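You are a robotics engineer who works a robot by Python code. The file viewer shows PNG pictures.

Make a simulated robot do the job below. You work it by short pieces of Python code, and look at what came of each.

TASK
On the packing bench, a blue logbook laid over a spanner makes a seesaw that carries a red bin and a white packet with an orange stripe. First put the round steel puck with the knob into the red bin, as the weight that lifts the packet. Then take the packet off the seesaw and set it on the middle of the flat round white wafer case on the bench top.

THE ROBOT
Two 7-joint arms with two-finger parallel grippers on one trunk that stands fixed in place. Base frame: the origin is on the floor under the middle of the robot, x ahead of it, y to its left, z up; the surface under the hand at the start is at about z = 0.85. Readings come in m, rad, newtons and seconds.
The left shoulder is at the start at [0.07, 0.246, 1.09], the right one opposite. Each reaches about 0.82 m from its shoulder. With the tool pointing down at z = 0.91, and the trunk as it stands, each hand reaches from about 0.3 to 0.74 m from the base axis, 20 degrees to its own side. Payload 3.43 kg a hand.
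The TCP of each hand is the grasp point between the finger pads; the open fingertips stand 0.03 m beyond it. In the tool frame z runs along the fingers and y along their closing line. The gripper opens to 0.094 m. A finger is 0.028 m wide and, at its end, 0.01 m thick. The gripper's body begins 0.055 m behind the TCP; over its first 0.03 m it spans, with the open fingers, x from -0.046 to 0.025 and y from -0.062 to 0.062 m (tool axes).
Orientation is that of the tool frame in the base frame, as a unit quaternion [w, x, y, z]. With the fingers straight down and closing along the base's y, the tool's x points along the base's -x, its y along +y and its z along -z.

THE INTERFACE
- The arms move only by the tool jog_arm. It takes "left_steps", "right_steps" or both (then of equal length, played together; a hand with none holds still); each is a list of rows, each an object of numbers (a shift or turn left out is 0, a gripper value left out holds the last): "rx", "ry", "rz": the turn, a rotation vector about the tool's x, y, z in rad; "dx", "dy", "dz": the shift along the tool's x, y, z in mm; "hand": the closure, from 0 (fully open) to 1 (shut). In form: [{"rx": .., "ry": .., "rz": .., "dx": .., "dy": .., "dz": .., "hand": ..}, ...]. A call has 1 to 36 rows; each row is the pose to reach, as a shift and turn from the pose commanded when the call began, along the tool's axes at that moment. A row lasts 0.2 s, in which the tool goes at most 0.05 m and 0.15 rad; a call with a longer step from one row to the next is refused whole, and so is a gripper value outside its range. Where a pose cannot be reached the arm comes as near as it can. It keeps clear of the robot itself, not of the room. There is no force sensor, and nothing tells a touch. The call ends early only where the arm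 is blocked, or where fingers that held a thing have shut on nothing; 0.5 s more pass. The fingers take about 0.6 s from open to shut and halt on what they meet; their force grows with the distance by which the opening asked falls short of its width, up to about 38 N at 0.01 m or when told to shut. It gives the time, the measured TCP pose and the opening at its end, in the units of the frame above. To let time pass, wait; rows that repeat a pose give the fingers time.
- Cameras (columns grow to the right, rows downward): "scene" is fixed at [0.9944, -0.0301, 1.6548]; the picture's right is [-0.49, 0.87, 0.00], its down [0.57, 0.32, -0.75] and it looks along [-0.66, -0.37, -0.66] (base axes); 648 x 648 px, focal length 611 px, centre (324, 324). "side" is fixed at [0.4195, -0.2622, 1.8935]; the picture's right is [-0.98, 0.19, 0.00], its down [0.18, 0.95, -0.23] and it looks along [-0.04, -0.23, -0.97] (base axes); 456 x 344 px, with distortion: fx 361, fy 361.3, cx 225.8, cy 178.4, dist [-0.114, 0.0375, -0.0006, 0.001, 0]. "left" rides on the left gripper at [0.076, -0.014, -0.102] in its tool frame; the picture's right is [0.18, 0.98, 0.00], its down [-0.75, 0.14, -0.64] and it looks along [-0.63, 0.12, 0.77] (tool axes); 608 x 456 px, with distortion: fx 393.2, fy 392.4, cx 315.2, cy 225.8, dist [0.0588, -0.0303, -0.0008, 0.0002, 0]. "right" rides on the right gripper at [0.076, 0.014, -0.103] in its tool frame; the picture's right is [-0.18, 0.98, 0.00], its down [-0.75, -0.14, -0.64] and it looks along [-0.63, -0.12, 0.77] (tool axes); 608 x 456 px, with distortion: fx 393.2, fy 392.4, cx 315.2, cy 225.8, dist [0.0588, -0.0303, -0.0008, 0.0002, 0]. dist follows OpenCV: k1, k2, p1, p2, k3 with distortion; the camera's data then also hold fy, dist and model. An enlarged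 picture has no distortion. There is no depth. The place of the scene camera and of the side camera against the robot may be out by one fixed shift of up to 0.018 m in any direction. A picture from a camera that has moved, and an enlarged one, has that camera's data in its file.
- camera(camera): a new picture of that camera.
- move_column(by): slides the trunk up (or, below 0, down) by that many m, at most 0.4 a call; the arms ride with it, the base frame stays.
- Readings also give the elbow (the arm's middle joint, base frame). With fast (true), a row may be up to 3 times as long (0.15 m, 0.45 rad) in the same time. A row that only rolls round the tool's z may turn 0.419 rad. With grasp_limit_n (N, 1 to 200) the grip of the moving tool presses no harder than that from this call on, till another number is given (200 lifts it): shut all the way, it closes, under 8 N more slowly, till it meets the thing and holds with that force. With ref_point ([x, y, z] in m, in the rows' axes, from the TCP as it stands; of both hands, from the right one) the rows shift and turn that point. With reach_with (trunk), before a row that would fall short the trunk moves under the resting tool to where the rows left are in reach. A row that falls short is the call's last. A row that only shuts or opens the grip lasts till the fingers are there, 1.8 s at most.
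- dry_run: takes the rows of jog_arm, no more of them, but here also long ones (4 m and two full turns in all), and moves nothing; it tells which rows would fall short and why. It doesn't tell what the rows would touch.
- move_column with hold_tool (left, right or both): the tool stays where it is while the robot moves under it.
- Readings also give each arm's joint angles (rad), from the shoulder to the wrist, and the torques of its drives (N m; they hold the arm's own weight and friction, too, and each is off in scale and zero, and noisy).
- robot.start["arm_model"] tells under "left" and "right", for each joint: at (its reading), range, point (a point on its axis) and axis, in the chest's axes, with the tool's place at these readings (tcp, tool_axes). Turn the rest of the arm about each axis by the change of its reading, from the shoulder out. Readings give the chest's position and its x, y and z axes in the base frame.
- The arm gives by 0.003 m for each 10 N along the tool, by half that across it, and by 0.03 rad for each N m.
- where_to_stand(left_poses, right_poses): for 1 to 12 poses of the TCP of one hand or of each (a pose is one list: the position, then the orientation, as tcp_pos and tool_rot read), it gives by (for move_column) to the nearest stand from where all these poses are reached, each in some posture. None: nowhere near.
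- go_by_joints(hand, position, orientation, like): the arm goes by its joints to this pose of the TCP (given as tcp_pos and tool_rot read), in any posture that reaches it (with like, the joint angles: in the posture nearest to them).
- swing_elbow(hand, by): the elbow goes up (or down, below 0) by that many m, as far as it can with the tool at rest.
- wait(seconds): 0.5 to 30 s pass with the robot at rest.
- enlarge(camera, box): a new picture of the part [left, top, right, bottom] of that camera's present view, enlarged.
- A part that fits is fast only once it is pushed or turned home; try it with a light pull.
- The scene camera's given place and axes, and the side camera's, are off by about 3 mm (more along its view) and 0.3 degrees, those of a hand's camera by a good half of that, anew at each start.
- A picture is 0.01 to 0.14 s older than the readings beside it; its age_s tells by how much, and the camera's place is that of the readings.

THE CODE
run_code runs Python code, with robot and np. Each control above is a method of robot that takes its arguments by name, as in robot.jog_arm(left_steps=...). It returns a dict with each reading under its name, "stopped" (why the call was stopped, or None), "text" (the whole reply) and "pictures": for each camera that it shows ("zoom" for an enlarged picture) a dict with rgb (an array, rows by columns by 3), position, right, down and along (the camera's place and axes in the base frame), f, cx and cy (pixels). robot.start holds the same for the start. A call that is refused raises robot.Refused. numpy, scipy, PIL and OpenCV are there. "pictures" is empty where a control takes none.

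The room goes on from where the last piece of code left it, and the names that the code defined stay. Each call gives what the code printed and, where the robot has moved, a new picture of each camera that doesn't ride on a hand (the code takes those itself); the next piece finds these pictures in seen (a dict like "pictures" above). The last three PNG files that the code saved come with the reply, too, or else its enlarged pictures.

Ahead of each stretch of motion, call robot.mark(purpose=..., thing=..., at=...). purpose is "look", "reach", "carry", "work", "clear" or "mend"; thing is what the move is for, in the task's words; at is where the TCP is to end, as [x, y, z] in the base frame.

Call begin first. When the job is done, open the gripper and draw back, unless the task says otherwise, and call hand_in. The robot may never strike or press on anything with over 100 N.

Request:
begin()

```text
The code runs in /workdir/runs/start0.
time: 0.0
left_tcp_pos: [0.5351, -0.0008, 1.2199]
left_tool_rot: [-0.001, 0.0, 1.0, 0.0]
left_finger_gap: 0.094
left_joint angles: [2.447, -0.258, 0.581, 0.557, 0.696, -2.377, 1.442]
left_joint torques: [15.9, 4.52, -0.32, -7.21, 0.03, 0.17, -0.12]
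left_elbow: [0.2656, 0.1559, 1.2847]
right_tcp_pos: [0.3651, -0.4599, 1.1765]
right_tool_rot: [0.0, -0.001, 1.0, 0.0]
right_finger_gap: 0.094
right_joint angles: [2.96, -0.206, -0.855, 1.705, 0.826, -1.777, -0.318]
right_joint torques: [6.57, -3.29, -1.89, -7.09, 0.06, -0.19, 0.07]
right_elbow: [0.139, -0.2105, 1.3675]
trunk travel left (down, up): [-0.67, 0.17]
chest position: [-0.0006, 0.0001, 1.0886]
chest axes: [[1.0, 0.0004, -0.0001], [-0.0004, 1.0, 0.0001], [0.0001, -0.0001, 1.0]]
at 0 s; pictures: scene, side
```

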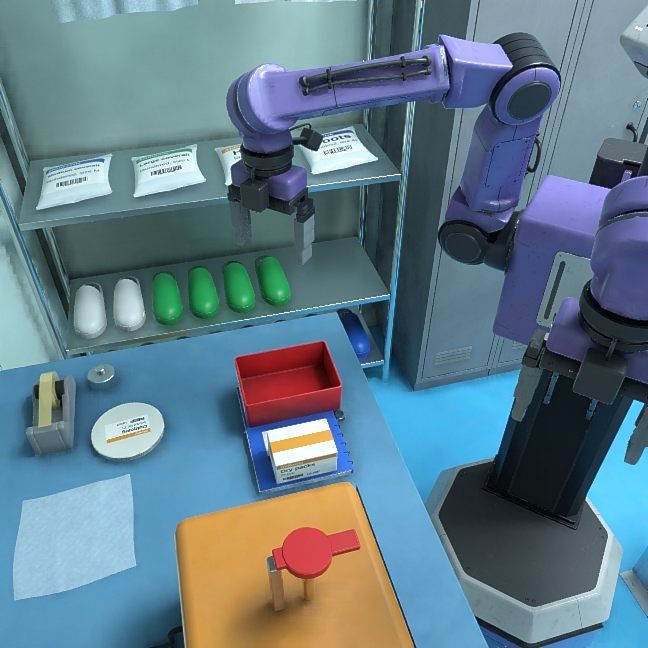

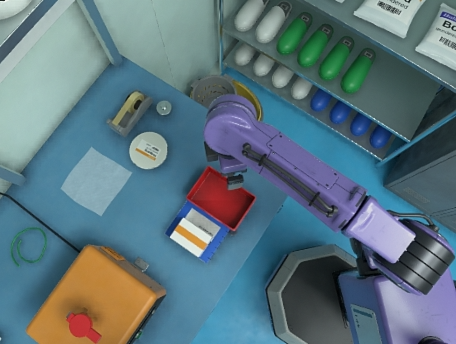

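```python
from PIL import Image
import cv2
print(robot.start.keys())
for k,v in robot.start['pictures'].items():
    print(k,{a:b for a,b in v.items() if a!='rgb'})
print(robot.start['arm_model'])
def save(p,n):
    Image.fromarray(np.asarray(p['rgb']).astype(np.uint8)).save(n)
z1=robot.enlarge(camera='scene',box=[210,330,380,500])['pictures']['zoom'];save(z1,'z1.png')
z2=robot.enlarge(camera='scene',box=[60,350,180,470])['pictures']['zoom'];save(z2,'z2.png')
z3=robot.enlarge(camera='side',box=[155,155,270,270])['pictures']['zoom'];save(z3,'z3.png')
print({a:b for a,b in z1.items() if a!='rgb'},z1['rgb'].shape)
```

```text
dict_keys(['stopped', 'text', 'time', 'left_tcp_pos', 'left_tool_rot', 'left_finger_gap', 'left_joint angles', 'left_joint torques', 'left_elbow', 'right_tcp_pos', 'right_tool_rot', 'right_finger_gap', 'right_joint angles', 'right_joint torques', 'right_elbow', 'trunk travel left (down, up)', 'chest position', 'chest axes', 'pictures', 'arm_model'])
scene {'position': array([ 0.9944, -0.0301,  1.6548]), 'right': array([-0.4922,  0.8705,  0.    ]), 'down': array([ 0.5716,  0.3232, -0.7542]), 'along': array([-0.6565, -0.3712, -0.6567]), 'f': 610.7, 'cx': 324.0, 'cy': 324.0, 'age_s': 0.026}
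right {'position': array([ 0.2877, -0.4453,  1.2802]), 'right': array([0.1832, 0.9831, 0.001 ]), 'down': array([ 0.7519, -0.1408,  0.6441]), 'along': array([ 0.6334, -0.1172, -0.7649]), 'f': 393.2, 'cx': 315.2, 'cy': 225.8, 'fy': 392.4, 'dist': array([ 0.0588, -0.0303, -0.0008,  0.0002,  0.    ]), 'model': 'radial', 'age_s': 0.041}
left {'position': array([ 0.4572, -0.0147,  1.3248]), 'right': array([-1.854e-01,  9.827e-01, -4.000e-04]), 'down': array([0.753 , 0.1424, 0.6424]), 'along': array([ 0.6313,  0.1188, -0.7663]), 'f': 393.2, 'cx': 315.2, 'cy': 225.8, 'fy': 392.4, 'dist': array([ 0.0588, -0.0303, -0.0008,  0.0002,  0.    ]), 'model': 'radial', 'age_s': 0.02}
side {'position': array([ 0.4195, -0.2622,  1.8935]), 'right': array([-0.9819,  0.1895,  0.    ]), 'down': array([ 0.1842,  0.9547, -0.2336]), 'along': array([-0.0442, -0.2293, -0.9723]), 'f': 361.0, 'cx': 225.8, 'cy': 178.4, 'fy': 361.3, 'dist': array([-0.114 ,  0.0375, -0.0006,  0.001 ,  0.    ]), 'model': 'radial', 'age_s': 0.019}
{'left': {'at': [2.44782, -0.25883, 0.58172, 0.55659, 0.69708, -2.37749, 1.44199], 'range': [[-1.15192, 2.96706], [-0.40143, 2.56563], [-2.56563, 2.56563], [0.03491, 2.51327], [-2.86234, 2.86234], [-2.86234, 2.86234], [-3.00197, 3.00197]], 'point': [[0.0699, 0.1772, 0.0001], [0.0699, 0.2464, 0.0], [0.1235, 0.2242, 0.0646], [0.2652, 0.1566, 0.1962], [0.3484, 0.1126, 0.2553], [0.5341, -0.0006, 0.3216], [0.5341, -0.0006, 0.2666]], 'axis': [[0.0, -1.0, 0.0001], [-0.7689, 0.0001, 0.6394], [-0.6181, 0.2559, -0.7433], [0.5593, 0.8076, -0.187], [-0.8166, 0.498, -0.2917], [-0.859, -0.1115, 0.4997], [-0.0005, 0.0002, 1.0]], 'slides': [False, False, False, False, False, False, False], 'tcp': [0.5342, -0.0007, 0.1316], 'tool_axes': [[-1.0, -0.0004, -0.0005], [-0.0004, 1.0, -0.0002], [0.0005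, -0.0002, -1.0]]}, 'right': {'at': [2.96008, -0.20595, -0.85504, 1.70449, 0.82519, -1.77727, -0.31695], 'range': [[-1.15192, 2.96706], [-0.40143, 2.56563], [-2.56563, 2.56563], [0.03491, 2.51327], [-2.86234, 2.86234], [-2.86234, 2.86234], [-3.00197, 3.00197]], 'point': [[0.0699, -0.1769, 0.0001], [0.0699, -0.2461, 0.0001], [0.0852, -0.2284, 0.0837], [0.141, -0.2088, 0.2799], [0.2177, -0.287, 0.2981], [0.3641, -0.4596, 0.2765], [0.3642, -0.4597, 0.2215]], 'axis': [[0.0, -1.0, 0.0001], [0.9836, 0.0, -0.1804], [0.1766, 0.2046, 0.9628], [0.718, 0.6423, -0.2682], [0.6438, -0.7593, -0.0951], [-0.2682, -0.8235, -0.4999], [0.0013, -0.0008, -1.0]], 'slides': [False, False, False, False, False, False, False], 'tcp': [0.3644, -0.4598, 0.0865], 'tool_axes': [[-1.0, -0.0013, -0.0013], [-0.0013, 1.0, -0.0008], [0.0013, -0.0008, -1.0]]}}
{'position': array([ 0.9944, -0.0301,  1.6548]), 'right': array([-0.4922,  0.8705,  0.    ]), 'down': array([ 0.5716,  0.3232, -0.7542]), 'along': array([-0.6565, -0.3712, -0.6567]), 'f': 2327.9, 'cx': 434.5, 'cy': -22.9, 'age_s': 0.026} (648, 648, 3)
at 0 s; pictures: z1.png, z2.png, z3.png
```

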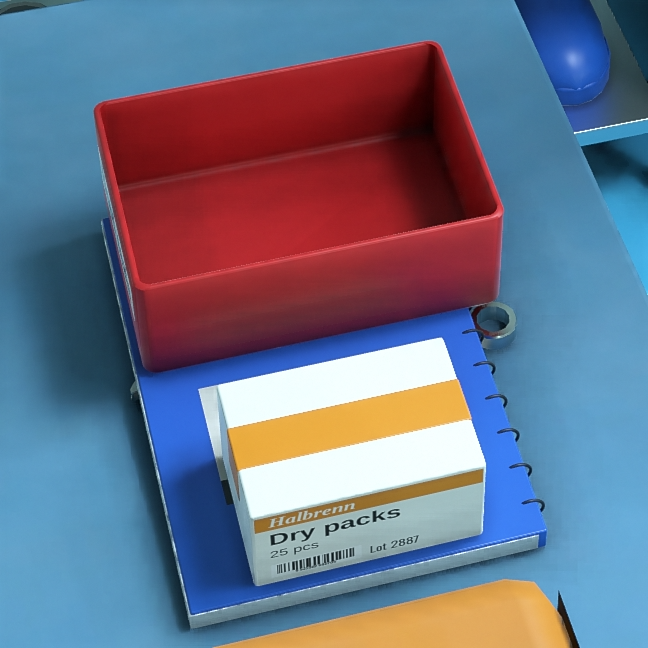

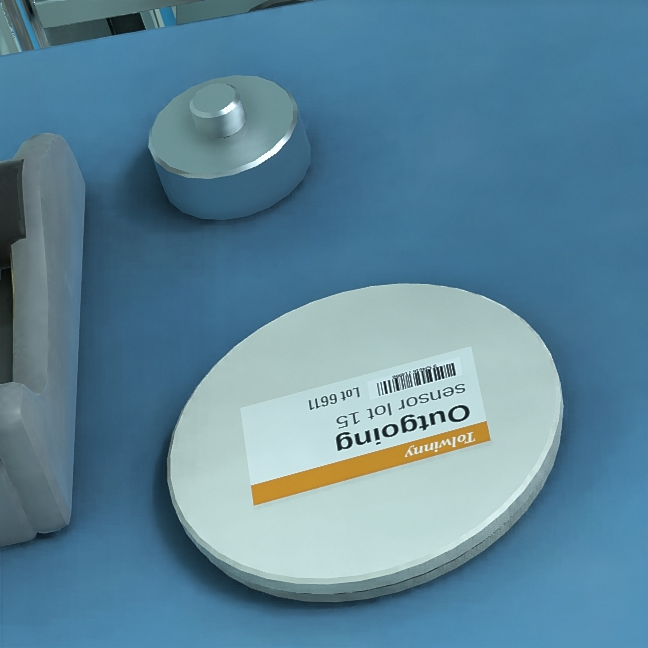

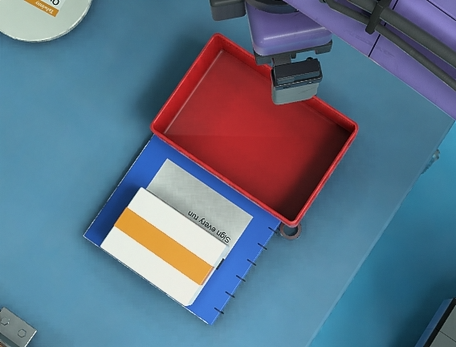

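```python
z4=robot.enlarge(camera='side',box=[110,85,200,175])['pictures']['zoom'];save(z4,'z4.png')
r0=robot.camera(camera='right')['pictures']['right'];save(r0,'r0.png')
l0=robot.camera(camera='left')['pictures']['left'];save(l0,'l0.png')
for z in (z3,z4): print({a:b for a,b in z.items() if a!='rgb'},z['rgb'].shape)
```

```text
{'position': array([ 0.4195, -0.2622,  1.8935]), 'right': array([-0.9819,  0.1895,  0.    ]), 'down': array([ 0.1842,  0.9547, -0.2336]), 'along': array([-0.0442, -0.2293, -0.9723]), 'f': 1077.6, 'cx': 268.4, 'cy': 70.0, 'age_s': 0.019} (347, 456, 3)
{'position': array([ 0.4195, -0.2622,  1.8935]), 'right': array([-0.9819,  0.1895,  0.    ]), 'down': array([ 0.1842,  0.9547, -0.2336]), 'along': array([-0.0442, -0.2293, -0.9723]), 'f': 1364.9, 'cx': 500.1, 'cy': 359.7, 'age_s': 0.019} (347, 456, 3)
at 0 s; pictures: z4.png, r0.png, l0.png
```

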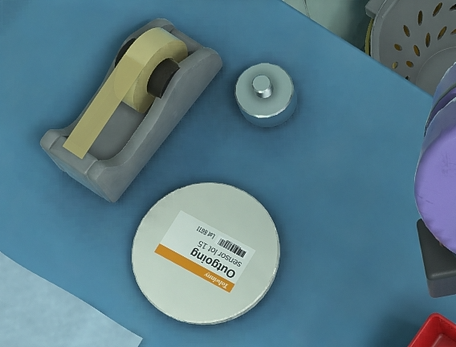

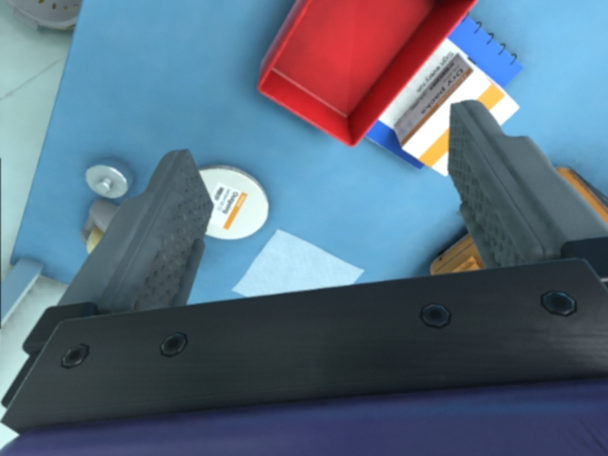

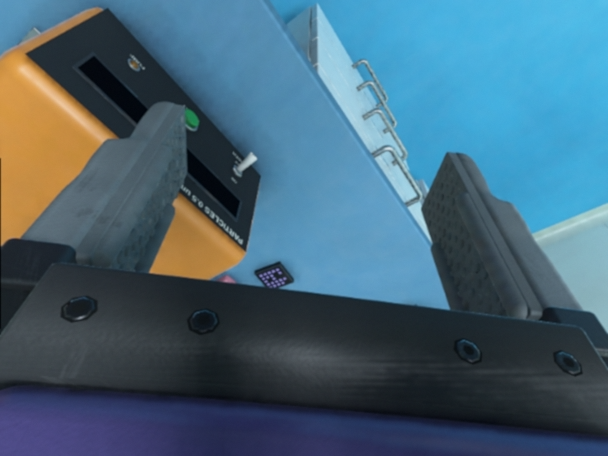

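```python
def ray(p,uv):
    u,v=uv
    fx=p['f'];fy=p.get('fy',fx)
    if 'dist' in p and p['dist'] is not None:
        K=np.array([[fx,0,p['cx']],[0,fy,p['cy']],[0,0,1]])
        x,y=cv2.undistortPoints(np.array([[[u,v]]],float),K,np.array(p['dist'],float))[0,0]
    else:
        x=(u-p['cx'])/fx;y=(v-p['cy'])/fy
    d=np.array(p['along'])+x*np.array(p['right'])+y*np.array(p['down'])
    return np.array(p['position']),d/np.linalg.norm(d)
def onz(p,uv,z):
    o,d=ray(p,uv);return o+d*(z-o[2])/d[2]
def tri(*obs):
    A=np.zeros((3,3));b=np.zeros(3);R=[]
    for p,uv in obs:
        o,d=ray(p,uv);M=np.eye(3)-np.outer(d,d);A+=M;b+=M@o;R.append((o,M))
    X=np.linalg.solve(A,b)
    return X,[round(float(np.linalg.norm(M@(X-o)))*1000,1) for o,M in R]
def proj(p,X):
    X=np.atleast_2d(X)-p['position']
    c=np.stack([X@p['right'],X@p['down'],X@p['along']],1)
    fx=p['f'];fy=p.get('fy',fx)
    K=np.array([[fx,0,p['cx']],[0,fy,p['cy']],[0,0,1]])
    d=np.array(p['dist'],float) if 'dist' in p else np.zeros(5)
    return cv2.projectPoints(c,np.zeros(3),np.zeros(3),K,d)[0][:,0]
np.set_printoptions(precision=4,suppress=True)
print('knob top',tri((z2,(214,99)),(z4,(261,83))))
print('bin A',tri((z1,(97,105)),(z3,(218,34))))
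print('bin B',tri((z1,(437,42)),(z3,(358,125))))
print('bin C',tri((z1,(502,212)),(z3,(295,226))))
print('bin D',tri((z1,(139,289)),(z3,(151,128))))
print('pk',tri((z1,(218,385)),(z3,(140,187))))
print('pk',tri((z1,(443,338)),(z3,(227,247))))
print('pk',tri((z1,(485,466)),(z3,(187,306))))
print('pk',tri((z1,(251,519)),(z3,(100,247))))
print('label',tri((z2,(254,505)),(z4,(154,251))),tri((z2,(491,439)),(z4,(229,293))))
print('book',tri((z1,(189,613)),(z3,(83,236))),tri((z1,(546,531)),(z3,(209,324))))
z5=robot.enlarge(camera='right',box=[60,130,280,295])['pictures']['zoom'];save(z5,'z5.png')
z6=robot.enlarge(camera='right',box=[250,0,530,210])['pictures']['zoom'];save(z6,'z6.png')
```

```text
knob top (array([ 0.5186, -0.7634,  0.8747]), [1.1, 1.1])
bin A (array([ 0.4147, -0.5331,  0.9237]), [0.7, 0.7])
bin B (array([ 0.3038, -0.4222,  0.9239]), [2.6, 2.6])
bin C (array([ 0.3788, -0.3454,  0.9188]), [0.6, 0.6])
bin D (array([ 0.491 , -0.458 ,  0.9172]), [1.1, 1.1])
pk (array([ 0.5105, -0.4072,  0.9063]), [1.8, 1.8])
pk (array([ 0.4424, -0.3393,  0.9047]), [1.0, 1.0])
pk (array([ 0.4874, -0.2948,  0.899 ]), [1.0, 1.0])
pk (array([ 0.5559, -0.3614,  0.9012]), [1.2, 1.2])
label (array([ 0.6262, -0.6466,  0.8532]), [1.2, 1.2]) (array([ 0.5723, -0.6003,  0.8545]), [1.1, 1.1])
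book (array([ 0.5773, -0.3799,  0.8516]), [1.0, 1.0]) (array([ 0.4727, -0.2749,  0.8517]), [2.4, 2.4])
at 0 s; pictures: z5.png, z6.png
```

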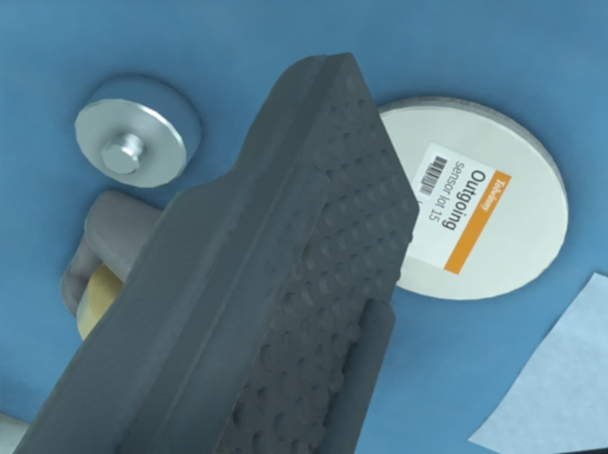

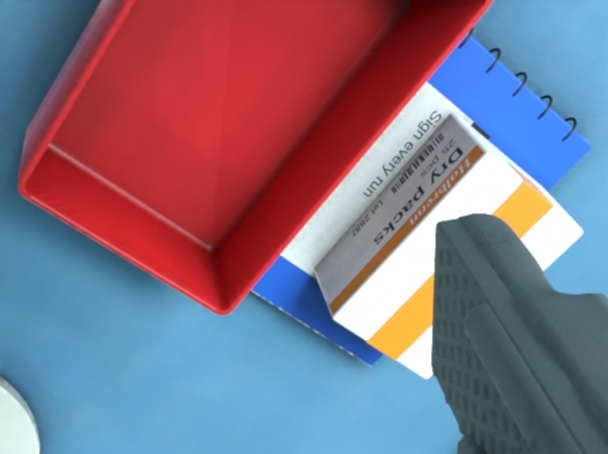

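```python
from scipy.optimize import least_squares
from scipy.spatial.transform import Rotation as Rot
feats={
'knob':[(z2,(214,99)),(z4,(261,83)),(z5,(119,158))],
'binA':[(z1,(97,105)),(z3,(218,34)),(z6,(20,190))],
'binD':[(z1,(139,289)),(z3,(151,128)),(z6,(226,314))],
'pk1':[(z1,(218,385)),(z3,(140,187)),(z6,(335,320))],
'pk3':[(z1,(485,466)),(z3,(187,306)),(z6,(583,232))],
'pk4':[(z1,(251,519)),(z3,(100,247)),(z6,(428,379))],
'lab1':[(z2,(254,505)),(z4,(154,251)),(z5,(458,275))],
'lab2':[(z2,(491,439)),(z4,(229,293)),(z5,(511,176))],
'bk1':[(z1,(189,613)),(z3,(83,236)),(z6,(372,366))],
'bk2':[(z1,(546,531)),(z3,(209,324)),(z6,(592,146))],
}
def adj(p,sh,rv=(0,0,0)):
    q=dict(p);R=Rot.from_rotvec(rv).as_matrix()
    q['position']=p['position']+sh
    for k in('right','down','along'):q[k]=R@p[k]
    return q
def res(x,pr=False):
    out=[]
    for n,f in feats.items():
        obs=[(adj(f[0][0],x[:3]+x[3:6],x[6:9]),f[0][1]),(adj(f[1][0],x[:3]+x[9:12],x[12:15]),f[1][1]),(adj(f[2][0],x[15:18],x[18:21]),f[2][1])]
        X,e=tri(*obs)
        if pr:print(n,X,e)
        for p,uv in obs:
            o,d=ray(p,uv);out+=list((np.eye(3)-np.outer(d,d))@(X-o)/0.0008)
    out+=list(x[:3]/0.012)+list(x[3:6]/0.003)+list(x[6:9]/0.004)+list(x[9:12]/0.003)+list(x[12:15]/0.004)+list(x[15:18]/0.0017)+list(x[18:21]/0.003)
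    return np.array(out)
s=least_squares(res,np.zeros(21));print(s.x.reshape(-1,3));res(s.x,True);cal=s.x
print(np.sqrt(np.diag(np.linalg.inv(s.jac.T@s.jac)))[:3])
```

```text
[[-0.0046  0.0115  0.0078]
 [-0.001  -0.0005 -0.0006]
 [ 0.0015  0.0005  0.0007]
 [ 0.0007  0.0012  0.0011]
 [ 0.0024  0.0017 -0.0008]
 [ 0.0001 -0.0002 -0.0002]
 [-0.0016 -0.0016  0.    ]]
knob [ 0.5127 -0.7504  0.8802] [0.4, 0.5, 0.5]
binA [ 0.4102 -0.5191  0.9326] [0.4, 1.1, 0.7]
binD [ 0.4861 -0.444   0.9258] [0.2, 0.3, 0.2]
pk1 [ 0.5053 -0.3933  0.9146] [0.5, 0.6, 0.1]
pk3 [ 0.483  -0.281   0.9093] [0.3, 1.0, 0.8]
pk4 [ 0.5507 -0.3476  0.9097] [0.1, 0.1, 0.0]
lab1 [ 0.6209 -0.6323  0.8611] [0.1, 0.3, 0.2]
lab2 [ 0.5666 -0.587   0.8611] [0.2, 0.6, 0.5]
bk1 [ 0.5717 -0.366   0.8597] [0.4, 0.3, 0.3]
bk2 [ 0.4669 -0.2611  0.8595] [0.6, 1.3, 0.8]
[0.0049 0.0045 0.0054]
at 0 s; pictures: none, as the robot has not moved
```

```python
def cs(p,x=None):
    x=cal if x is None else x
    return adj(p,x[:3]+x[3:6],x[6:9])
def cd(p,x=None):
    x=cal if x is None else x
    return adj(p,x[:3]+x[9:12],x[12:15])
z7=robot.enlarge(camera='scene',box=[72,348,132,408])['pictures']['zoom'];save(z7,'z7.png')
z8=robot.enlarge(camera='scene',box=[290,390,370,470])['pictures']['zoom'];save(z8,'z8.png')
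z9=robot.enlarge(camera='scene',box=[220,390,330,500])['pictures']['zoom'];save(z9,'z9.png')
```

```text
at 0 s; pictures: z7.png, z8.png, z9.png
```

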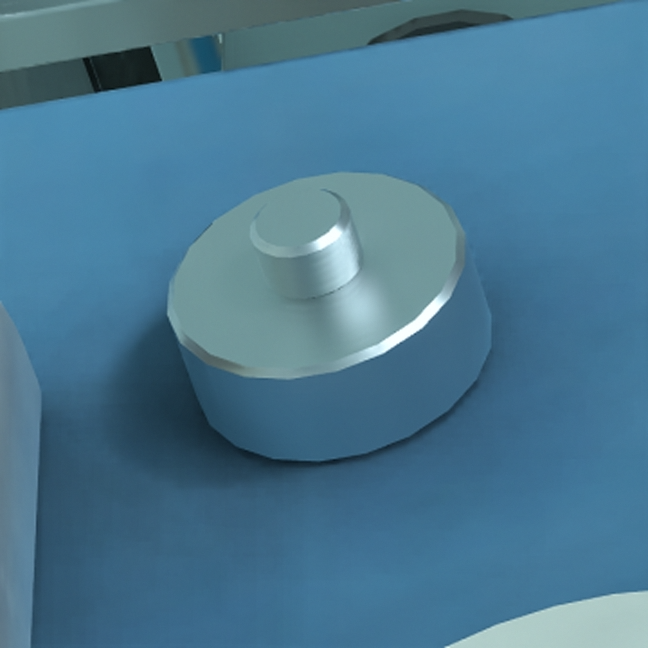

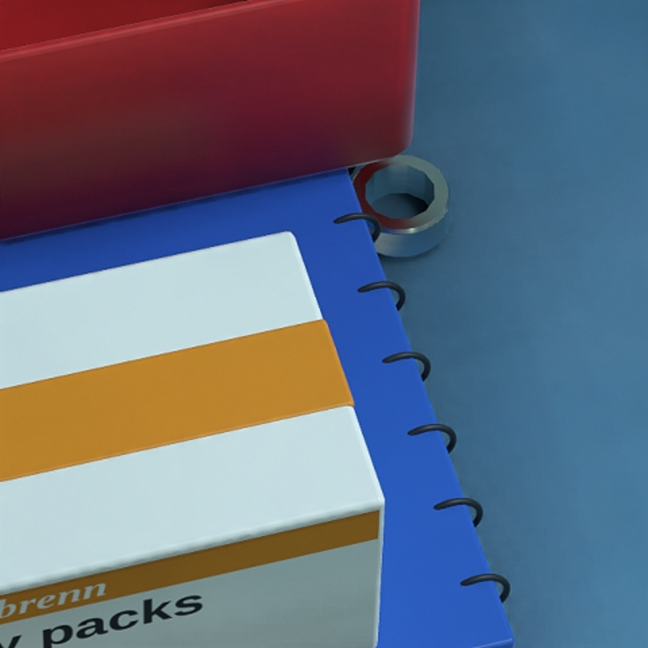

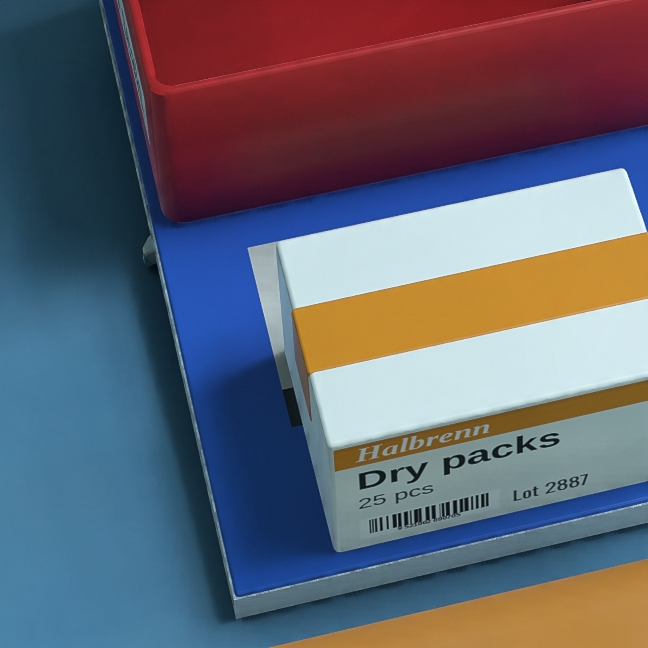

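```python
def circ(P):
    P=np.array(P)[:,:2];A=np.c_[2*P,np.ones(len(P))];s=np.linalg.lstsq(A,(P**2).sum(1),rcond=None)[0]
    r=np.sqrt(s[2]+s[0]**2+s[1]**2);return s[:2],round(r,4),round(np.std(np.linalg.norm(P-s[:2],axis=1)),4)
Z7=cs(z7)
kn=[(255,228),(265,243),(290,248),(320,238),(340,218),(338,200),(318,189),(285,194),(262,211)]
print('knob',circ([onz(Z7,u,0.8802) for u in kn]))
top=[(170,305),(180,335),(207,357),(248,368),(293,368),(340,359),(383,340),(420,314),(446,283),(458,252),(452,215),(420,185),(350,172),(260,189),(200,236)]
bot=[(212,425),(240,448),(280,460),(325,462),(368,455),(412,437),(447,411),(474,380),(490,345)]
for z in (0.872,0.870,0.868,0.866,0.864):print('top',z,circ([onz(Z7,u,z) for u in top]))
for z in (0.85,0.848,0.846,0.844,0.842):print('bot',z,circ([onz(Z7,u,z) for u in bot]))
Z2=cs(z2);Z4=cd(z4)
c2=[(170,470),(185,520),(240,567),(330,583),(430,560),(510,505),(555,430),(555,370),(500,305),(410,284),(300,305),(210,375)]
print('case',circ([onz(Z2,u,0.8611) for u in c2]))
c4=[(132,250),(150,298),(205,321),(258,299),(280,250),(258,202),(207,183),(153,203)]
print('case',circ([onz(Z4,u,0.8611) for u in c4]))
cb=[(240,583),(320,602),(400,592),(470,561),(530,508)]
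for z in (0.85,0.848,0.846,0.844):print('casebot',z,circ([onz(Z2,u,z) for u in cb]))
Z1=cs(z1);Z3=cd(z3);Z9=cs(z9)
P={}
for n,a,b in [('A',(97,105),(218,34)),('B',(437,42),(358,125)),('C',(502,212),(295,226)),('D',(139,289),(151,128)),('p1',(218,385),(140,187)),('p2',(443,338),(227,247)),('p3',(485,466),(187,306)),('p4',(251,519),(100,247)),('ring',(494,319),(289,229))]:
    P[n],e=tri((Z1,a),(Z3,b));print(n,P[n],e)
def vert(p,uv,xy):
    o,d=ray(p,uv);t=((np.array(xy)-o[:2])@d[:2])/(d[:2]@d[:2]);return o+t*d
print('pk bottom',vert(Z9,(338,551),P['p4'][:2]-0.002),'top',vert(Z9,(330,446),P['p4'][:2]))
print('book bottom',vert(Z9,(236,618),(0.5717,-0.366)),vert(Z9,(233,597),(0.5717,-0.366)))
print('bin bottom',vert(Z9,(172,221),P['D'][:2]-np.array([0.004,0.002])))
print('book far',onz(Z1,(102,219),0.874))
print('tape',[onz(Z4,u,0.88) for u in [(222,62),(165,20),(112,195),(40,142)]])
print('tape corner',tri((Z2,(55,135)),(Z4,(213,55))))
S=cs(robot.start['pictures']['scene']);D=cd(robot.start['pictures']['side'])
print('orange',tri((S,(178,524)),(D,(86,246))),tri((S,(350,484)),(D,(160,296))),tri((S,(307,550)),(D,(79,325))))
```

```text
knob (array([ 0.5121, -0.7512]), np.float64(0.0069), np.float64(0.0001))
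top 0.872 (array([ 0.5145, -0.748 ]), np.float64(0.0232), np.float64(0.0003))
top 0.87 (array([ 0.5133, -0.7498]), np.float64(0.0232), np.float64(0.0003))
top 0.868 (array([ 0.5121, -0.7517]), np.float64(0.0233), np.float64(0.0003))
top 0.866 (array([ 0.5109, -0.7535]), np.float64(0.0233), np.float64(0.0003))
top 0.864 (array([ 0.5097, -0.7554]), np.float64(0.0234), np.float64(0.0003))
bot 0.85 (array([ 0.5144, -0.7479]), np.float64(0.0236), np.float64(0.0002))
bot 0.848 (array([ 0.5133, -0.7497]), np.float64(0.0237), np.float64(0.0002))
bot 0.846 (array([ 0.5121, -0.7515]), np.float64(0.0237), np.float64(0.0002))
bot 0.844 (array([ 0.5109, -0.7533]), np.float64(0.0238), np.float64(0.0002))
bot 0.842 (array([ 0.5098, -0.7551]), np.float64(0.0238), np.float64(0.0002))
case (array([ 0.5816, -0.6236]), np.float64(0.0585), np.float64(0.0005))
case (array([ 0.5803, -0.6249]), np.float64(0.0585), np.float64(0.0009))
casebot 0.85 (array([ 0.5812, -0.6242]), np.float64(0.0581), np.float64(0.0001))
casebot 0.848 (array([ 0.5802, -0.6257]), np.float64(0.0582), np.float64(0.0001))
casebot 0.846 (array([ 0.5792, -0.6272]), np.float64(0.0583), np.float64(0.0001))
casebot 0.844 (array([ 0.5782, -0.6287]), np.float64(0.0585), np.float64(0.0001))
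A [ 0.4095 -0.5194  0.9313] [0.6, 0.6]
B [ 0.2985 -0.4086  0.9318] [1.1, 1.1]
C [ 0.3737 -0.3317  0.9272] [0.9, 0.9]
D [ 0.4859 -0.4442  0.9252] [0.1, 0.1]
p1 [ 0.5053 -0.3934  0.9146] [0.5, 0.5]
p2 [ 0.4372 -0.3256  0.9132] [0.4, 0.4]
p3 [ 0.4823 -0.2811  0.9078] [0.4, 0.4]
p4 [ 0.5508 -0.3476  0.9098] [0.1, 0.1]
ring [ 0.3764 -0.3344  0.8585] [0.6, 0.6]
pk bottom [ 0.5485 -0.3492  0.8616] top [ 0.5506 -0.3474  0.9109]
book bottom [ 0.572  -0.3663  0.8492] [ 0.5721 -0.3664  0.8587]
bin bottom [ 0.4826 -0.4471  0.8663]
book far [ 0.4244 -0.5132  0.874 ]
tape [array([ 0.5415, -0.7747,  0.88  ]), array([ 0.5819, -0.8205,  0.88  ]), array([ 0.6435, -0.678 ,  0.88  ]), array([ 0.6944, -0.7335,  0.88  ])]
tape corner (array([ 0.5489, -0.7846,  0.8781]), [1.4, 1.4])
orange (array([ 0.7412, -0.3522,  1.0251]), [0.4, 0.4]) (array([ 0.5844, -0.2063,  1.0092]), [2.9, 2.9]) (array([ 0.7404, -0.1788,  1.1221]), [1.4, 1.4])
at 0 s; pictures: none, as the robot has not moved
```

```python
def q2R(q):return Rot.from_quat([q[1],q[2],q[3],q[0]])
def R2q(R):
    x,y,z,w=R.as_quat();return [float(w),float(x),float(y),float(z)]
Rdown=Rot.from_matrix(np.diag([-1.,1,-1]))
def ori(yaw,lean,roll=0):
    # lean: fingers tip toward the tool's -x (outward); roll about horizontal outward axis
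    return Rot.from_euler('z',yaw,degrees=True)*Rot.from_euler('x',roll,degrees=True)*Rot.from_euler('y',-lean,degrees=True)*Rdown
st=robot.start
cmd=[np.array(st['right_tcp_pos']),q2R(st['right_tool_rot'])]
def rows_of(path,base=None):
    p0,R0=cmd if base is None else base
    rows=[]
    for it in path:
        p,R=it[0],it[1]
        d=R0.inv().apply(np.array(p)-p0)*1000;r=(R0.inv()*R).as_rotvec()
        row=dict(dx=float(d[0]),dy=float(d[1]),dz=float(d[2]),rx=float(r[0]),ry=float(r[1]),rz=float(r[2]))
        if len(it)>2 and it[2] is not None:row['hand']=float(it[2])
        rows.append(row)
    return rows
# finger outline in tool frame
def totool(X):return cmd[1].inv().apply(X-cmd[0])
for uv in [(451,103),(461,102),(448,170),(463,203),(485,267),(497,165),(545,258)]:
    o,d=ray(r0,uv);o=totool(o);d=cmd[1].inv().apply(d);print('R',uv,o+d*(0.047-o[1])/d[1])
for uv in [(189,150),(178,151),(213,205),(204,240),(186,304),(150,230),(115,310)]:
    o,d=ray(r0,uv);o=totool(o);d=cmd[1].inv().apply(d);print('L',uv,o+d*(-0.047-o[1])/d[1])
print('roll top',tri((S,(47,376)),(D,(137,96))))
U=np.array([1,1,0])/2**.5;V=np.array([1,-1,0])/2**.5;Zu=np.array([0,0,1.])
Rp=ori(-45,20);print(Rp.as_matrix())
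puck=np.array([0.512,-0.751,0.848])
g=puck+Zu*0.013-Rp.apply([0,0,0.023])
pre=g-Rp.apply([0,0,0.075])
Rb=ori(45,20)
pb=U*-0.032+V*0.578+Zu*0.866+Zu*0.013-Rb.apply([0,0,0.023])
Rk=ori(-45,14)
pk=np.array([0.49,-0.341,0.91]);pc=np.array([0.581,-0.624,0.898])
path=[(pre,Rp),(g,Rp),(g+Zu*0.1-V*0.02,Rp),(pb+Zu*0.09,Rb),(pb,Rb),(pb+Zu*0.09,Rb),(pk+Zu*0.08,Rk),(pk,Rk),(pk+Zu*0.08,Rk),(pc+Zu*0.06,Rk),(pc,Rk),(pc+Zu*0.1-V*0.04,Rk)]
print(g,pre,pb)
print(robot.dry_run(right_steps=rows_of(path))['text'])
print(robot.where_to_stand(right_poses=[list(map(float,p))+R2q(R) for p,R in path])['text'])
```

```text
R (451, 103) [0.02   0.047  0.0154]
R (461, 102) [0.0247 0.047  0.0052]
R (448, 170) [-0.0049  0.047   0.0157]
R (463, 203) [-0.0056  0.047  -0.0028]
R (485, 267) [-0.0115  0.047  -0.0253]
R (497, 165) [ 0.0222  0.047  -0.0247]
R (545, 258) [ 0.018   0.047  -0.0509]
L (189, 150) [ 0.0116 -0.047   0.0321]
L (178, 151) [ 0.0163 -0.047   0.0232]
L (213, 205) [-0.0148 -0.047   0.0314]
L (204, 240) [-0.0164 -0.047   0.0107]
L (186, 304) [-0.018  -0.047  -0.0194]
L (150, 230) [ 0.0115 -0.047  -0.0152]
L (115, 310) [ 0.0101 -0.047  -0.0432]
roll top (array([ 0.586 , -0.7878,  0.9067]), [2.6, 2.6])
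[[-0.6645  0.7071  0.2418]
 [ 0.6645  0.7071 -0.2418]
 [-0.342   0.     -0.9397]]
[ 0.5064 -0.7454  0.8826] [ 0.4883 -0.7273  0.9531] [ 0.3805 -0.4369  0.9006]
right hand would fall short: row 7 (row 7: the arm would meet the robot's body; short by 0.044 m and 0.489 rad; another posture of the arm reaches the last pose; with reach_with the robot looks for a place from which the rows are in reach)
by: None
at 0 s; pictures: scene, side
```

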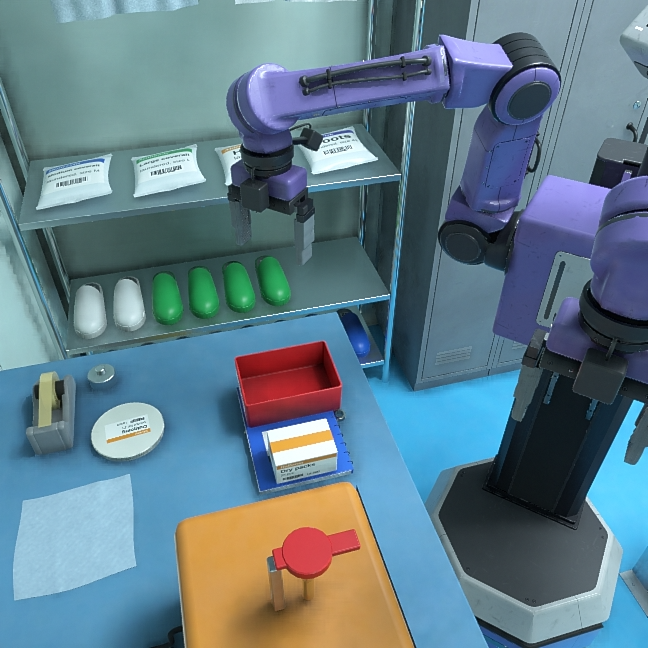

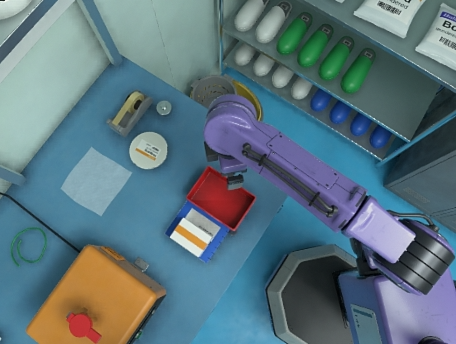

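```python
def dr(path,base=None):
    try:return robot.dry_run(right_steps=rows_of(path,base))['text']
    except Exception as e:return 'ERR '+str(e)
for i,(p,R) in enumerate(path):
    print(i+1,p,robot.where_to_stand(right_poses=[list(map(float,p))+R2q(R)])['text'],'|',dr([(p,R)]))
am=robot.start['arm_model']['right']
def fk(q,chest=np.array([0,0,1.0886])):
    R=np.eye(3);t=np.zeros(3);pts=[]
    for i in range(7):
        a=np.array(am['axis'][i]);a/=np.linalg.norm(a);c=np.array(am['point'][i])
        pts.append(R@c+t+chest)
        Ri=Rot.from_rotvec(a*(q[i]-am['at'][i])).as_matrix()
        t=R@(c-Ri@c)+t;R=R@Ri
    return R@np.array(am['tcp'])+t+chest,Rot.from_matrix(R@np.array(am['tool_axes']).T),pts
lo,hi=np.array(am['range']).T
def ik(p,R,q0):
    def f(q):
        a,b,_=fk(q);return np.r_[(a-p)*1000,(R.inv()*b).as_rotvec()*200,(q-q0)*2]
    s=least_squares(f,np.clip(q0,lo+1e-3,hi-1e-3),bounds=(lo,hi));return s.x,np.linalg.norm(s.fun[:6])
q=np.array(am['at']);prev=cmd
for p,R in path:
    for t in np.linspace(0,1,7)[1:]:
        q,e=ik(prev[0]+(p-prev[0])*t,prev[1]*Rot.from_rotvec((prev[1].inv()*R).as_rotvec()*t),q)
    prev=(p,R);print(q.round(2),round(e,2),fk(q)[2][3])
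```

```text
1 [ 0.4883 -0.7273  0.9531] by: 0.0 | every row is in reach
2 [ 0.5064 -0.7454  0.8826] by: None | every row is in reach
3 [ 0.4923 -0.7313  0.9826] by: 0.0 | every row is in reach
4 [ 0.3805 -0.4369  0.9906] by: 0.0 | every row is in reach
5 [ 0.3805 -0.4369  0.9006] by: 0.0 | every row is in reach
6 [ 0.3805 -0.4369  0.9906] by: 0.0 | every row is in reach
7 [ 0.49  -0.341  0.99 ] by: 0.0 | every row is in reach
8 [ 0.49  -0.341  0.91 ] by: 0.0 | every row is in reach
9 [ 0.49  -0.341  0.99 ] by: 0.0 | every row is in reach
10 [ 0.581 -0.624  0.958] by: 0.0 | every row is in reach
11 [ 0.581 -0.624  0.898] by: 0.0 | every row is in reach
12 [ 0.5527 -0.5957  0.998 ] by: 0.1 | every row is in reach
[ 2.2   0.48 -0.91  1.02  0.94 -1.06 -0.09] 0.02 [ 0.2797 -0.4007  1.2184]
[ 1.96  0.6  -0.79  0.79  0.97 -1.03 -0.06] 0.01 [ 0.2877 -0.4274  1.1552]
[ 2.22  0.49 -0.93  0.95  0.93 -1.14 -0.02] 0.0 [ 0.2754 -0.403   1.2225]
[ 2.97  0.09 -0.74  2.1   0.8  -1.06 -1.58] 0.02 [ 0.1412 -0.2927  1.367 ]
[ 2.82  0.27 -0.69  2.13  0.8  -0.76 -1.81] 0.0 [ 0.1788 -0.342   1.3411]
[ 2.97  0.09 -0.74  2.1   0.8  -1.06 -1.58] 0.0 [ 0.1412 -0.2927  1.367 ]
[ 2.72 -0.4  -0.44  1.95  0.81 -0.92  0.43] 0.03 [ 0.2062 -0.1446  1.3251]
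[ 2.56 -0.35 -0.39  1.98  0.84 -0.68  0.3 ] 0.0 [ 0.2438 -0.1573  1.3046]
[ 2.72 -0.4  -0.44  1.95  0.81 -0.92  0.43] 0.0 [ 0.2062 -0.1447  1.3251]
[ 2.13  0.37 -0.66  0.86  0.73 -1.23  0.35] 0.03 [ 0.3054 -0.3692  1.2075]
[ 2.03  0.39 -0.63  0.88  0.74 -1.1   0.29] 0.0 [ 0.315  -0.372   1.1825]
[ 2.33  0.25 -0.72  1.13  0.71 -1.18  0.3 ] 0.0 [ 0.2861 -0.3359  1.2616]
at 0 s; pictures: scene, side
```

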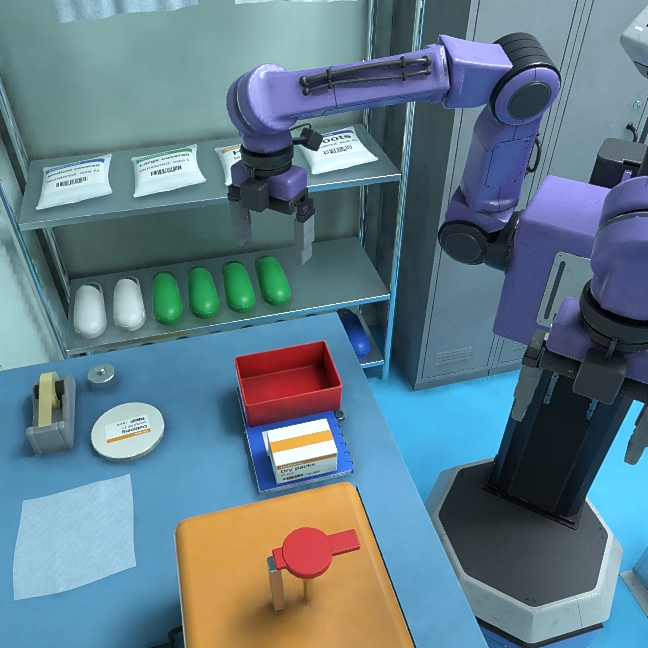

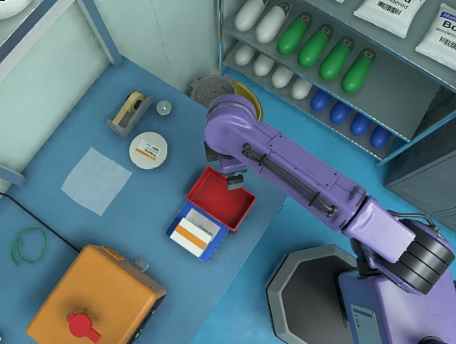

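```python
def plan(lp,yb,lk,h=0.09,hk=0.08):
    Rp=ori(-45,lp);g=puck+Zu*0.013-Rp.apply([0,0,0.023]);pre=g-Rp.apply([0,0,0.075])
    Rb=ori(yb,lp);pb=U*-0.032+V*0.578+Zu*0.879-Rb.apply([0,0,0.023]);Rk=ori(-45,lk)
    return [(pre,Rp),(g,Rp),(g+Zu*0.1-V*0.02,Rp),(pb+Zu*h,Rb),(pb,Rb),(pb+Zu*h,Rb),(pk+Zu*hk,Rk),(pk,Rk),(pk+Zu*0.06,Rk),(pc+Zu*0.06,Rk),(pc,Rk),(pc+Zu*0.1-V*0.04,Rk)]
for lp in (20,23):
  for yb in (45,30,15):
    for lk in (9,14,20):
        print(lp,yb,lk,dr(plan(lp,yb,lk))[:130])
```

```text
20 45 9 every row is in reach
20 45 14 right hand would fall short: row 7 (row 7: the arm would meet the robot's body; short by 0.044 m and 0.489 rad; another posture of
20 45 20 right hand would fall short: row 7 (row 7: the arm would meet the robot's body; short by 0.053 m and 0.576 rad; another posture of
20 30 9 right hand would fall short: row 7 (row 7: the arm would meet the robot's body; short by 0.037 m and 0.349 rad; another posture of
20 30 14 right hand would fall short: row 7 (row 7: the arm would meet the robot's body; short by 0.054 m and 0.489 rad; another posture of
20 30 20 right hand would fall short: row 7 (row 7: the arm would meet the robot's body; short by 0.059 m and 0.541 rad; another posture of
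20 15 9 right hand would fall short: row 7 (row 7: the arm would meet the robot's body; short by 0.079 m and 0.593 rad; another posture of
20 15 14 right hand would fall short: row 7 (row 7: the arm would meet the robot's body; short by 0.08 m and 0.576 rad; another posture of 
20 15 20 right hand would fall short: row 7 (row 7: the arm would meet the robot's body; short by 0.082 m and 0.593 rad; another posture of
23 45 9 every row is in reach
23 45 14 right hand would fall short: row 7 (row 7: the arm would meet the robot's body; short by 0.044 m and 0.471 rad; another posture of
23 45 20 right hand would fall short: row 7 (row 7: the arm would meet the robot's body; short by 0.049 m and 0.524 rad; another posture of
23 30 9 right hand would fall short: row 7 (row 7: the arm would meet the robot's body; short by 0.048 m and 0.436 rad; another posture of
23 30 14 right hand would fall short: row 7 (row 7: the arm would meet the robot's body; short by 0.064 m and 0.576 rad; another posture of
23 30 20 right hand would fall short: row 7 (row 7: the arm would meet the robot's body; short by 0.069 m and 0.628 rad; another posture of
23 15 9 right hand would fall short: row 7 (row 7: the arm would meet the robot's body; short by 0.081 m and 0.593 rad; another posture of
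23 15 14 right hand would fall short: row 7 (row 7: the arm would meet the robot's body; short by 0.082 m and 0.593 rad; another posture of
23 15 20 right hand would fall short: row 7 (row 7: the arm would meet the robot's body; short by 0.082 m and 0.593 rad; another posture of
at 0 s; pictures: scene, side
```

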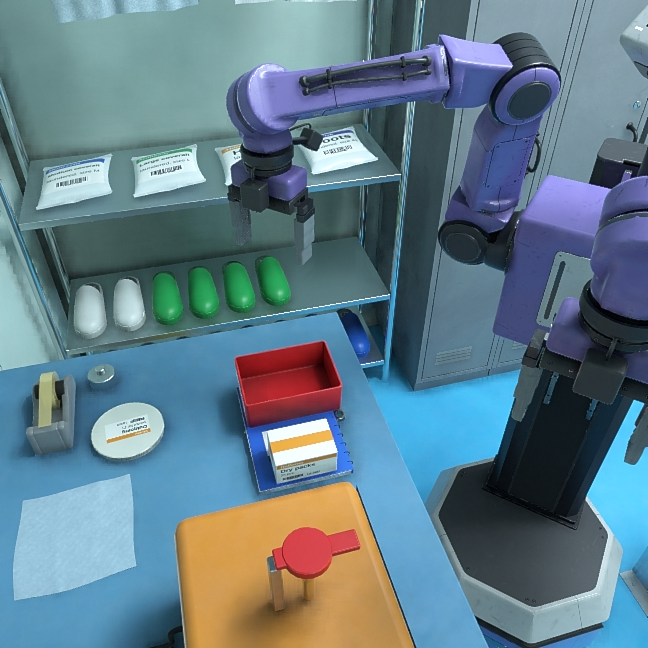

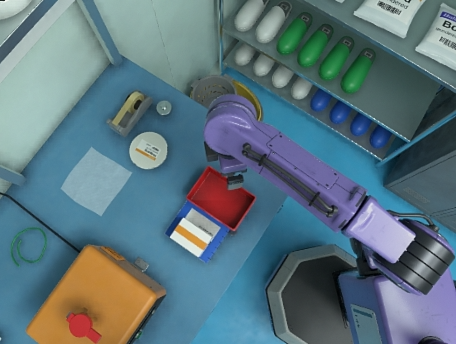

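```python
def bez(C,t):
    C=[np.array(c,float) for c in C]
    while len(C)>1:C=[a+(b-a)*t for a,b in zip(C,C[1:])]
    return C[0]
def slerp(A,B,t):return A*Rot.from_rotvec((A.inv()*B).as_rotvec()*float(np.clip(t,0,1)))
def ease(n,a=0.3):
    t=(np.arange(n)+0.5)/n;v=np.minimum(1,np.minimum(t,1-t)/a);v=np.sin(v*np.pi/2);return np.cumsum(v)/v.sum()
def curve(C,R0,R1,n,rw=(0,1),hand=None):
    ts=np.linspace(0,1,300);Pp=np.array([bez(C,t) for t in ts]);L=np.r_[0,np.cumsum(np.linalg.norm(np.diff(Pp,axis=0),axis=1))];L/=L[-1]
    out=[]
    for s in ease(n):
        out.append((bez(C,np.interp(s,L,ts)),slerp(R0,R1,(s-rw[0])/(rw[1]-rw[0])),None if hand is None else hand[0]+(hand[1]-hand[0])*s))
    return out
def steps(path):
    pp=[cmd]+list(path)
    return max(np.linalg.norm(b[0]-a[0]) for a,b in zip(pp,pp[1:])),max((a[1].inv()*b[1]).magnitude() for a,b in zip(pp,pp[1:]))
def go(path,**kw):
    global cmd,last
    last=robot.jog_arm(right_steps=rows_of(path),**kw)
    cmd=[np.array(path[-1][0]),path[-1][1]]
    print('stopped',last['stopped'],'t',last['time'],'pos',last['right_tcp_pos'],'err',(np.array(last['right_tcp_pos'])-cmd[0])*1000,'rot err',(q2R(last['right_tool_rot'])*cmd[1].inv()).as_rotvec(),'gap',last['right_finger_gap'])
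    print(last['right_joint angles'],last['right_joint torques'],last['right_elbow'],last['chest position'])
    return last
Rp=ori(-45,21)
g=puck+Zu*0.013-Rp.apply([0,0,0.023]);pre=g-Rp.apply([0,0,0.07])
pth=curve([cmd[0],pre-Rp.apply([0,0,0.11]),pre],cmd[1],Rp,13,rw=(0,0.92))
print(steps(pth));t=dr(pth);print(t)
if t.startswith('every'):
    robot.mark(purpose='reach',thing='round steel puck with the knob',at=[float(x) for x in g])
    go(pth)
    r1=robot.camera(camera='right')['pictures']['right'];save(r1,'r1.png')
    print(proj(r1,[0.512,-0.751,0.880]))
```

```text
(np.float64(0.03728268831273961), 0.0921154262494173)
every row is in reach
stopped None t 3.1 pos [0.4867, -0.7272, 0.9458] err [-1.7334  0.2334 -2.023 ] rot err [0.0005 0.0029 0.0007] gap 0.094
[2.189, 0.473, -0.915, 1.042, 0.965, -1.021, -0.127] [10.93, -6.64, -2.64, -6.58, 0.14, 0.22, 0.01] [0.282, -0.4003, 1.2187] [-0.0005, 0.0, 1.0888]
[[320.135 123.84 ]]
at 3 s; pictures: scene, side, r1.png
```

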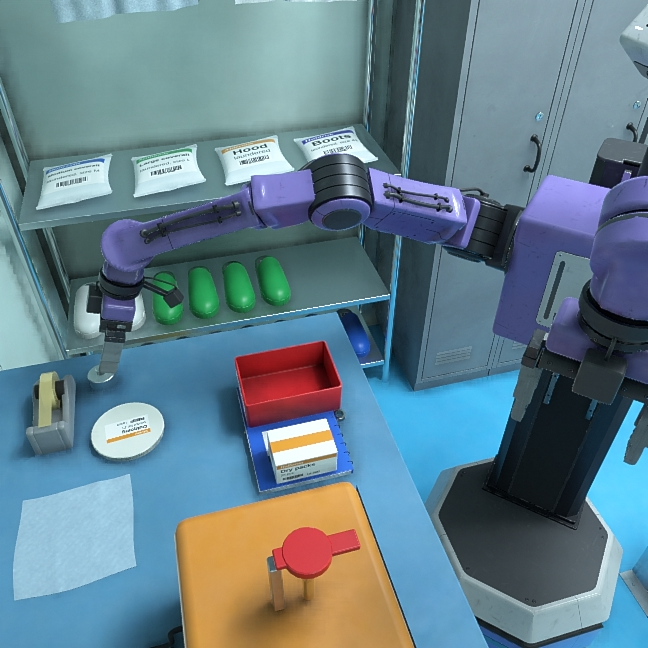

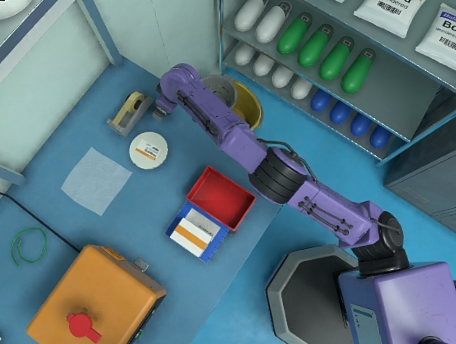

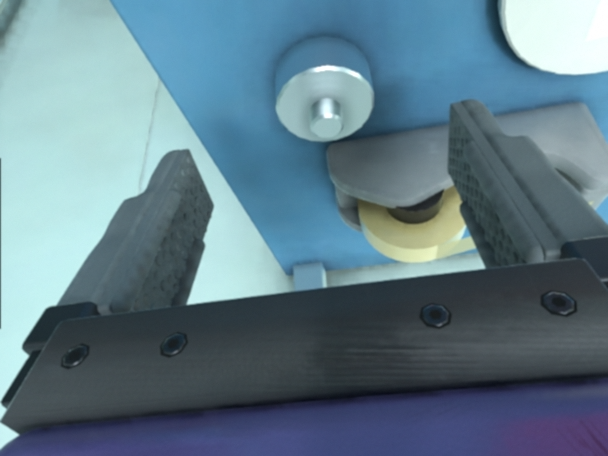

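```python
za=robot.enlarge(camera='right',box=[240,25,410,152])['pictures']['zoom'];save(za,'za.png')
zb=robot.enlarge(camera='scene',box=[20,290,190,460])['pictures']['zoom'];save(zb,'zb.png')
print(tri((z5,(119,158)),(r1,(326,126))))
print(tri((Z2,(214,99)),(Z4,(261,83)),(r1,(326,126))))
print(r1['position'])
Rm=q2R(last['right_tool_rot']);pm=np.array(last['right_tcp_pos'])
print(proj(cs(zb),[pm+Rm.apply([x,y,0.03]) for x in(-0.014,0.014) for y in (0.047,0.057)]))
```

```text
(array([ 0.4938, -0.7255,  0.9112]), [0.3, 0.3])
(array([ 0.5134, -0.7491,  0.8823]), [0.2, 0.5, 0.4])
[ 0.4209 -0.6416  1.0172]
[[306.8129 296.9097]
 [306.86   312.4034]
 [372.2415 301.5351]
 [372.7428 316.8848]]
at 3 s; pictures: za.png, zb.png
```

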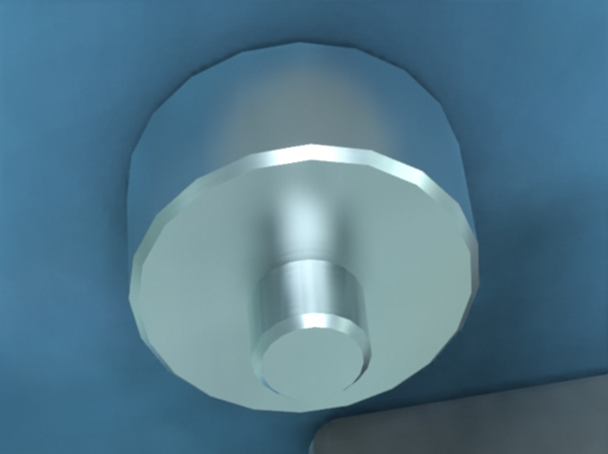

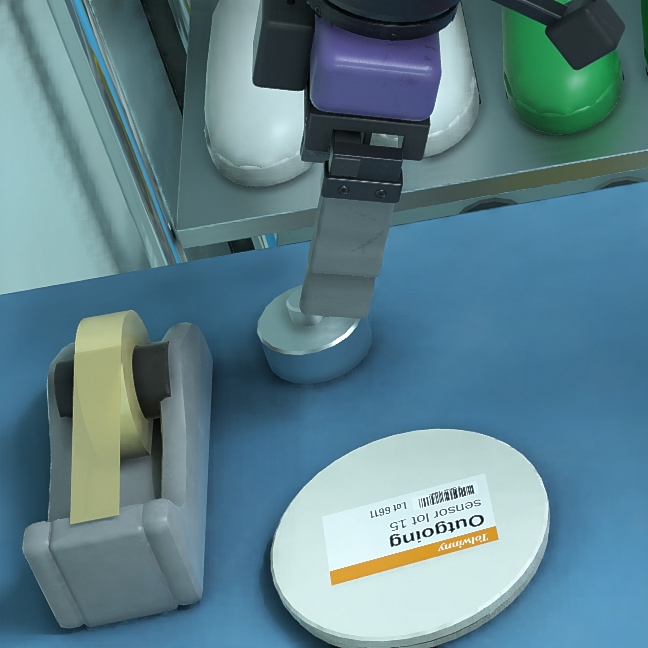

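```python
bot2=[(131,157),(152,112),(190,75),(243,51),(302,42),(360,49),(409,72),(443,106),(461,150)]
for z in (0.854,0.852,0.85,0.848,0.846):print('bot',z,circ([onz(za,u,z) for u in bot2]))
top2=[(129,298),(134,258),(152,220),(192,181),(248,154),(312,144),(373,151),(425,174),(462,208),(478,246),(478,287)]
for z in (0.874,0.872,0.87,0.868):print('top',z,circ([onz(za,u,z) for u in top2]))
print(tri((Z7,(297,219)),(Z4,(261,83)),(za,(312,363))))
```

```text
bot 0.854 (array([ 0.5121, -0.7462]), np.float64(0.0239), np.float64(0.0001))
bot 0.852 (array([ 0.5133, -0.7475]), np.float64(0.0242), np.float64(0.0001))
bot 0.85 (array([ 0.5144, -0.7487]), np.float64(0.0245), np.float64(0.0001))
bot 0.848 (array([ 0.5155, -0.75  ]), np.float64(0.0248), np.float64(0.0001))
bot 0.846 (array([ 0.5166, -0.7513]), np.float64(0.0251), np.float64(0.0001))
top 0.874 (array([ 0.5117, -0.7457]), np.float64(0.0236), np.float64(0.0001))
top 0.872 (array([ 0.5129, -0.7472]), np.float64(0.0239), np.float64(0.0001))
top 0.87 (array([ 0.5142, -0.7486]), np.float64(0.0243), np.float64(0.0001))
top 0.868 (array([ 0.5155, -0.7501]), np.float64(0.0246), np.float64(0.0001))
(array([ 0.5137, -0.7488,  0.8831]), [0.4, 0.8, 0.5])
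at 3 s; pictures: none, as the robot has not moved
```

```python
puck=np.array([0.5133,-0.748,0.8505])
off=np.array(last['right_tcp_pos'])-cmd[0]
g=puck+Zu*0.015-Rp.apply([0,0,0.023])
pth=curve([cmd[0],g-off],cmd[1],Rp,5,hand=(0,0.25))+[(g-off,Rp,1.0)]
print(steps(pth));t=dr(pth);print(t)
if t.startswith('every'):
    robot.mark(purpose='reach',thing='round steel puck with the knob',at=[float(x) for x in g])
    go(pth)
    r2=robot.camera(camera='right')['pictures']['right'];save(r2,'r2.png')
    zb=robot.enlarge(camera='scene',box=[50,320,160,430])['pictures']['zoom'];save(zb,'zb.png')
```

```text
(np.float64(0.0160396143402903), 1.2103348561243458e-16)
every row is in reach
stopped None t 5.4 pos [0.5089, -0.7422, 0.8896] err [-0.3051  0.2051  0.6047] rot err [ 0.0009 -0.0015  0.0013] gap 0.0002
[1.99, 0.576, -0.803, 0.838, 0.967, -0.993, -0.08] [12.03, -5.04, -2.66, -6.67, 0.1, 0.04, 0.13] [0.2902, -0.424, 1.1655] [-0.0006, 0.0, 1.0888]
at 5 s; pictures: scene, side, r2.png, zb.png
```

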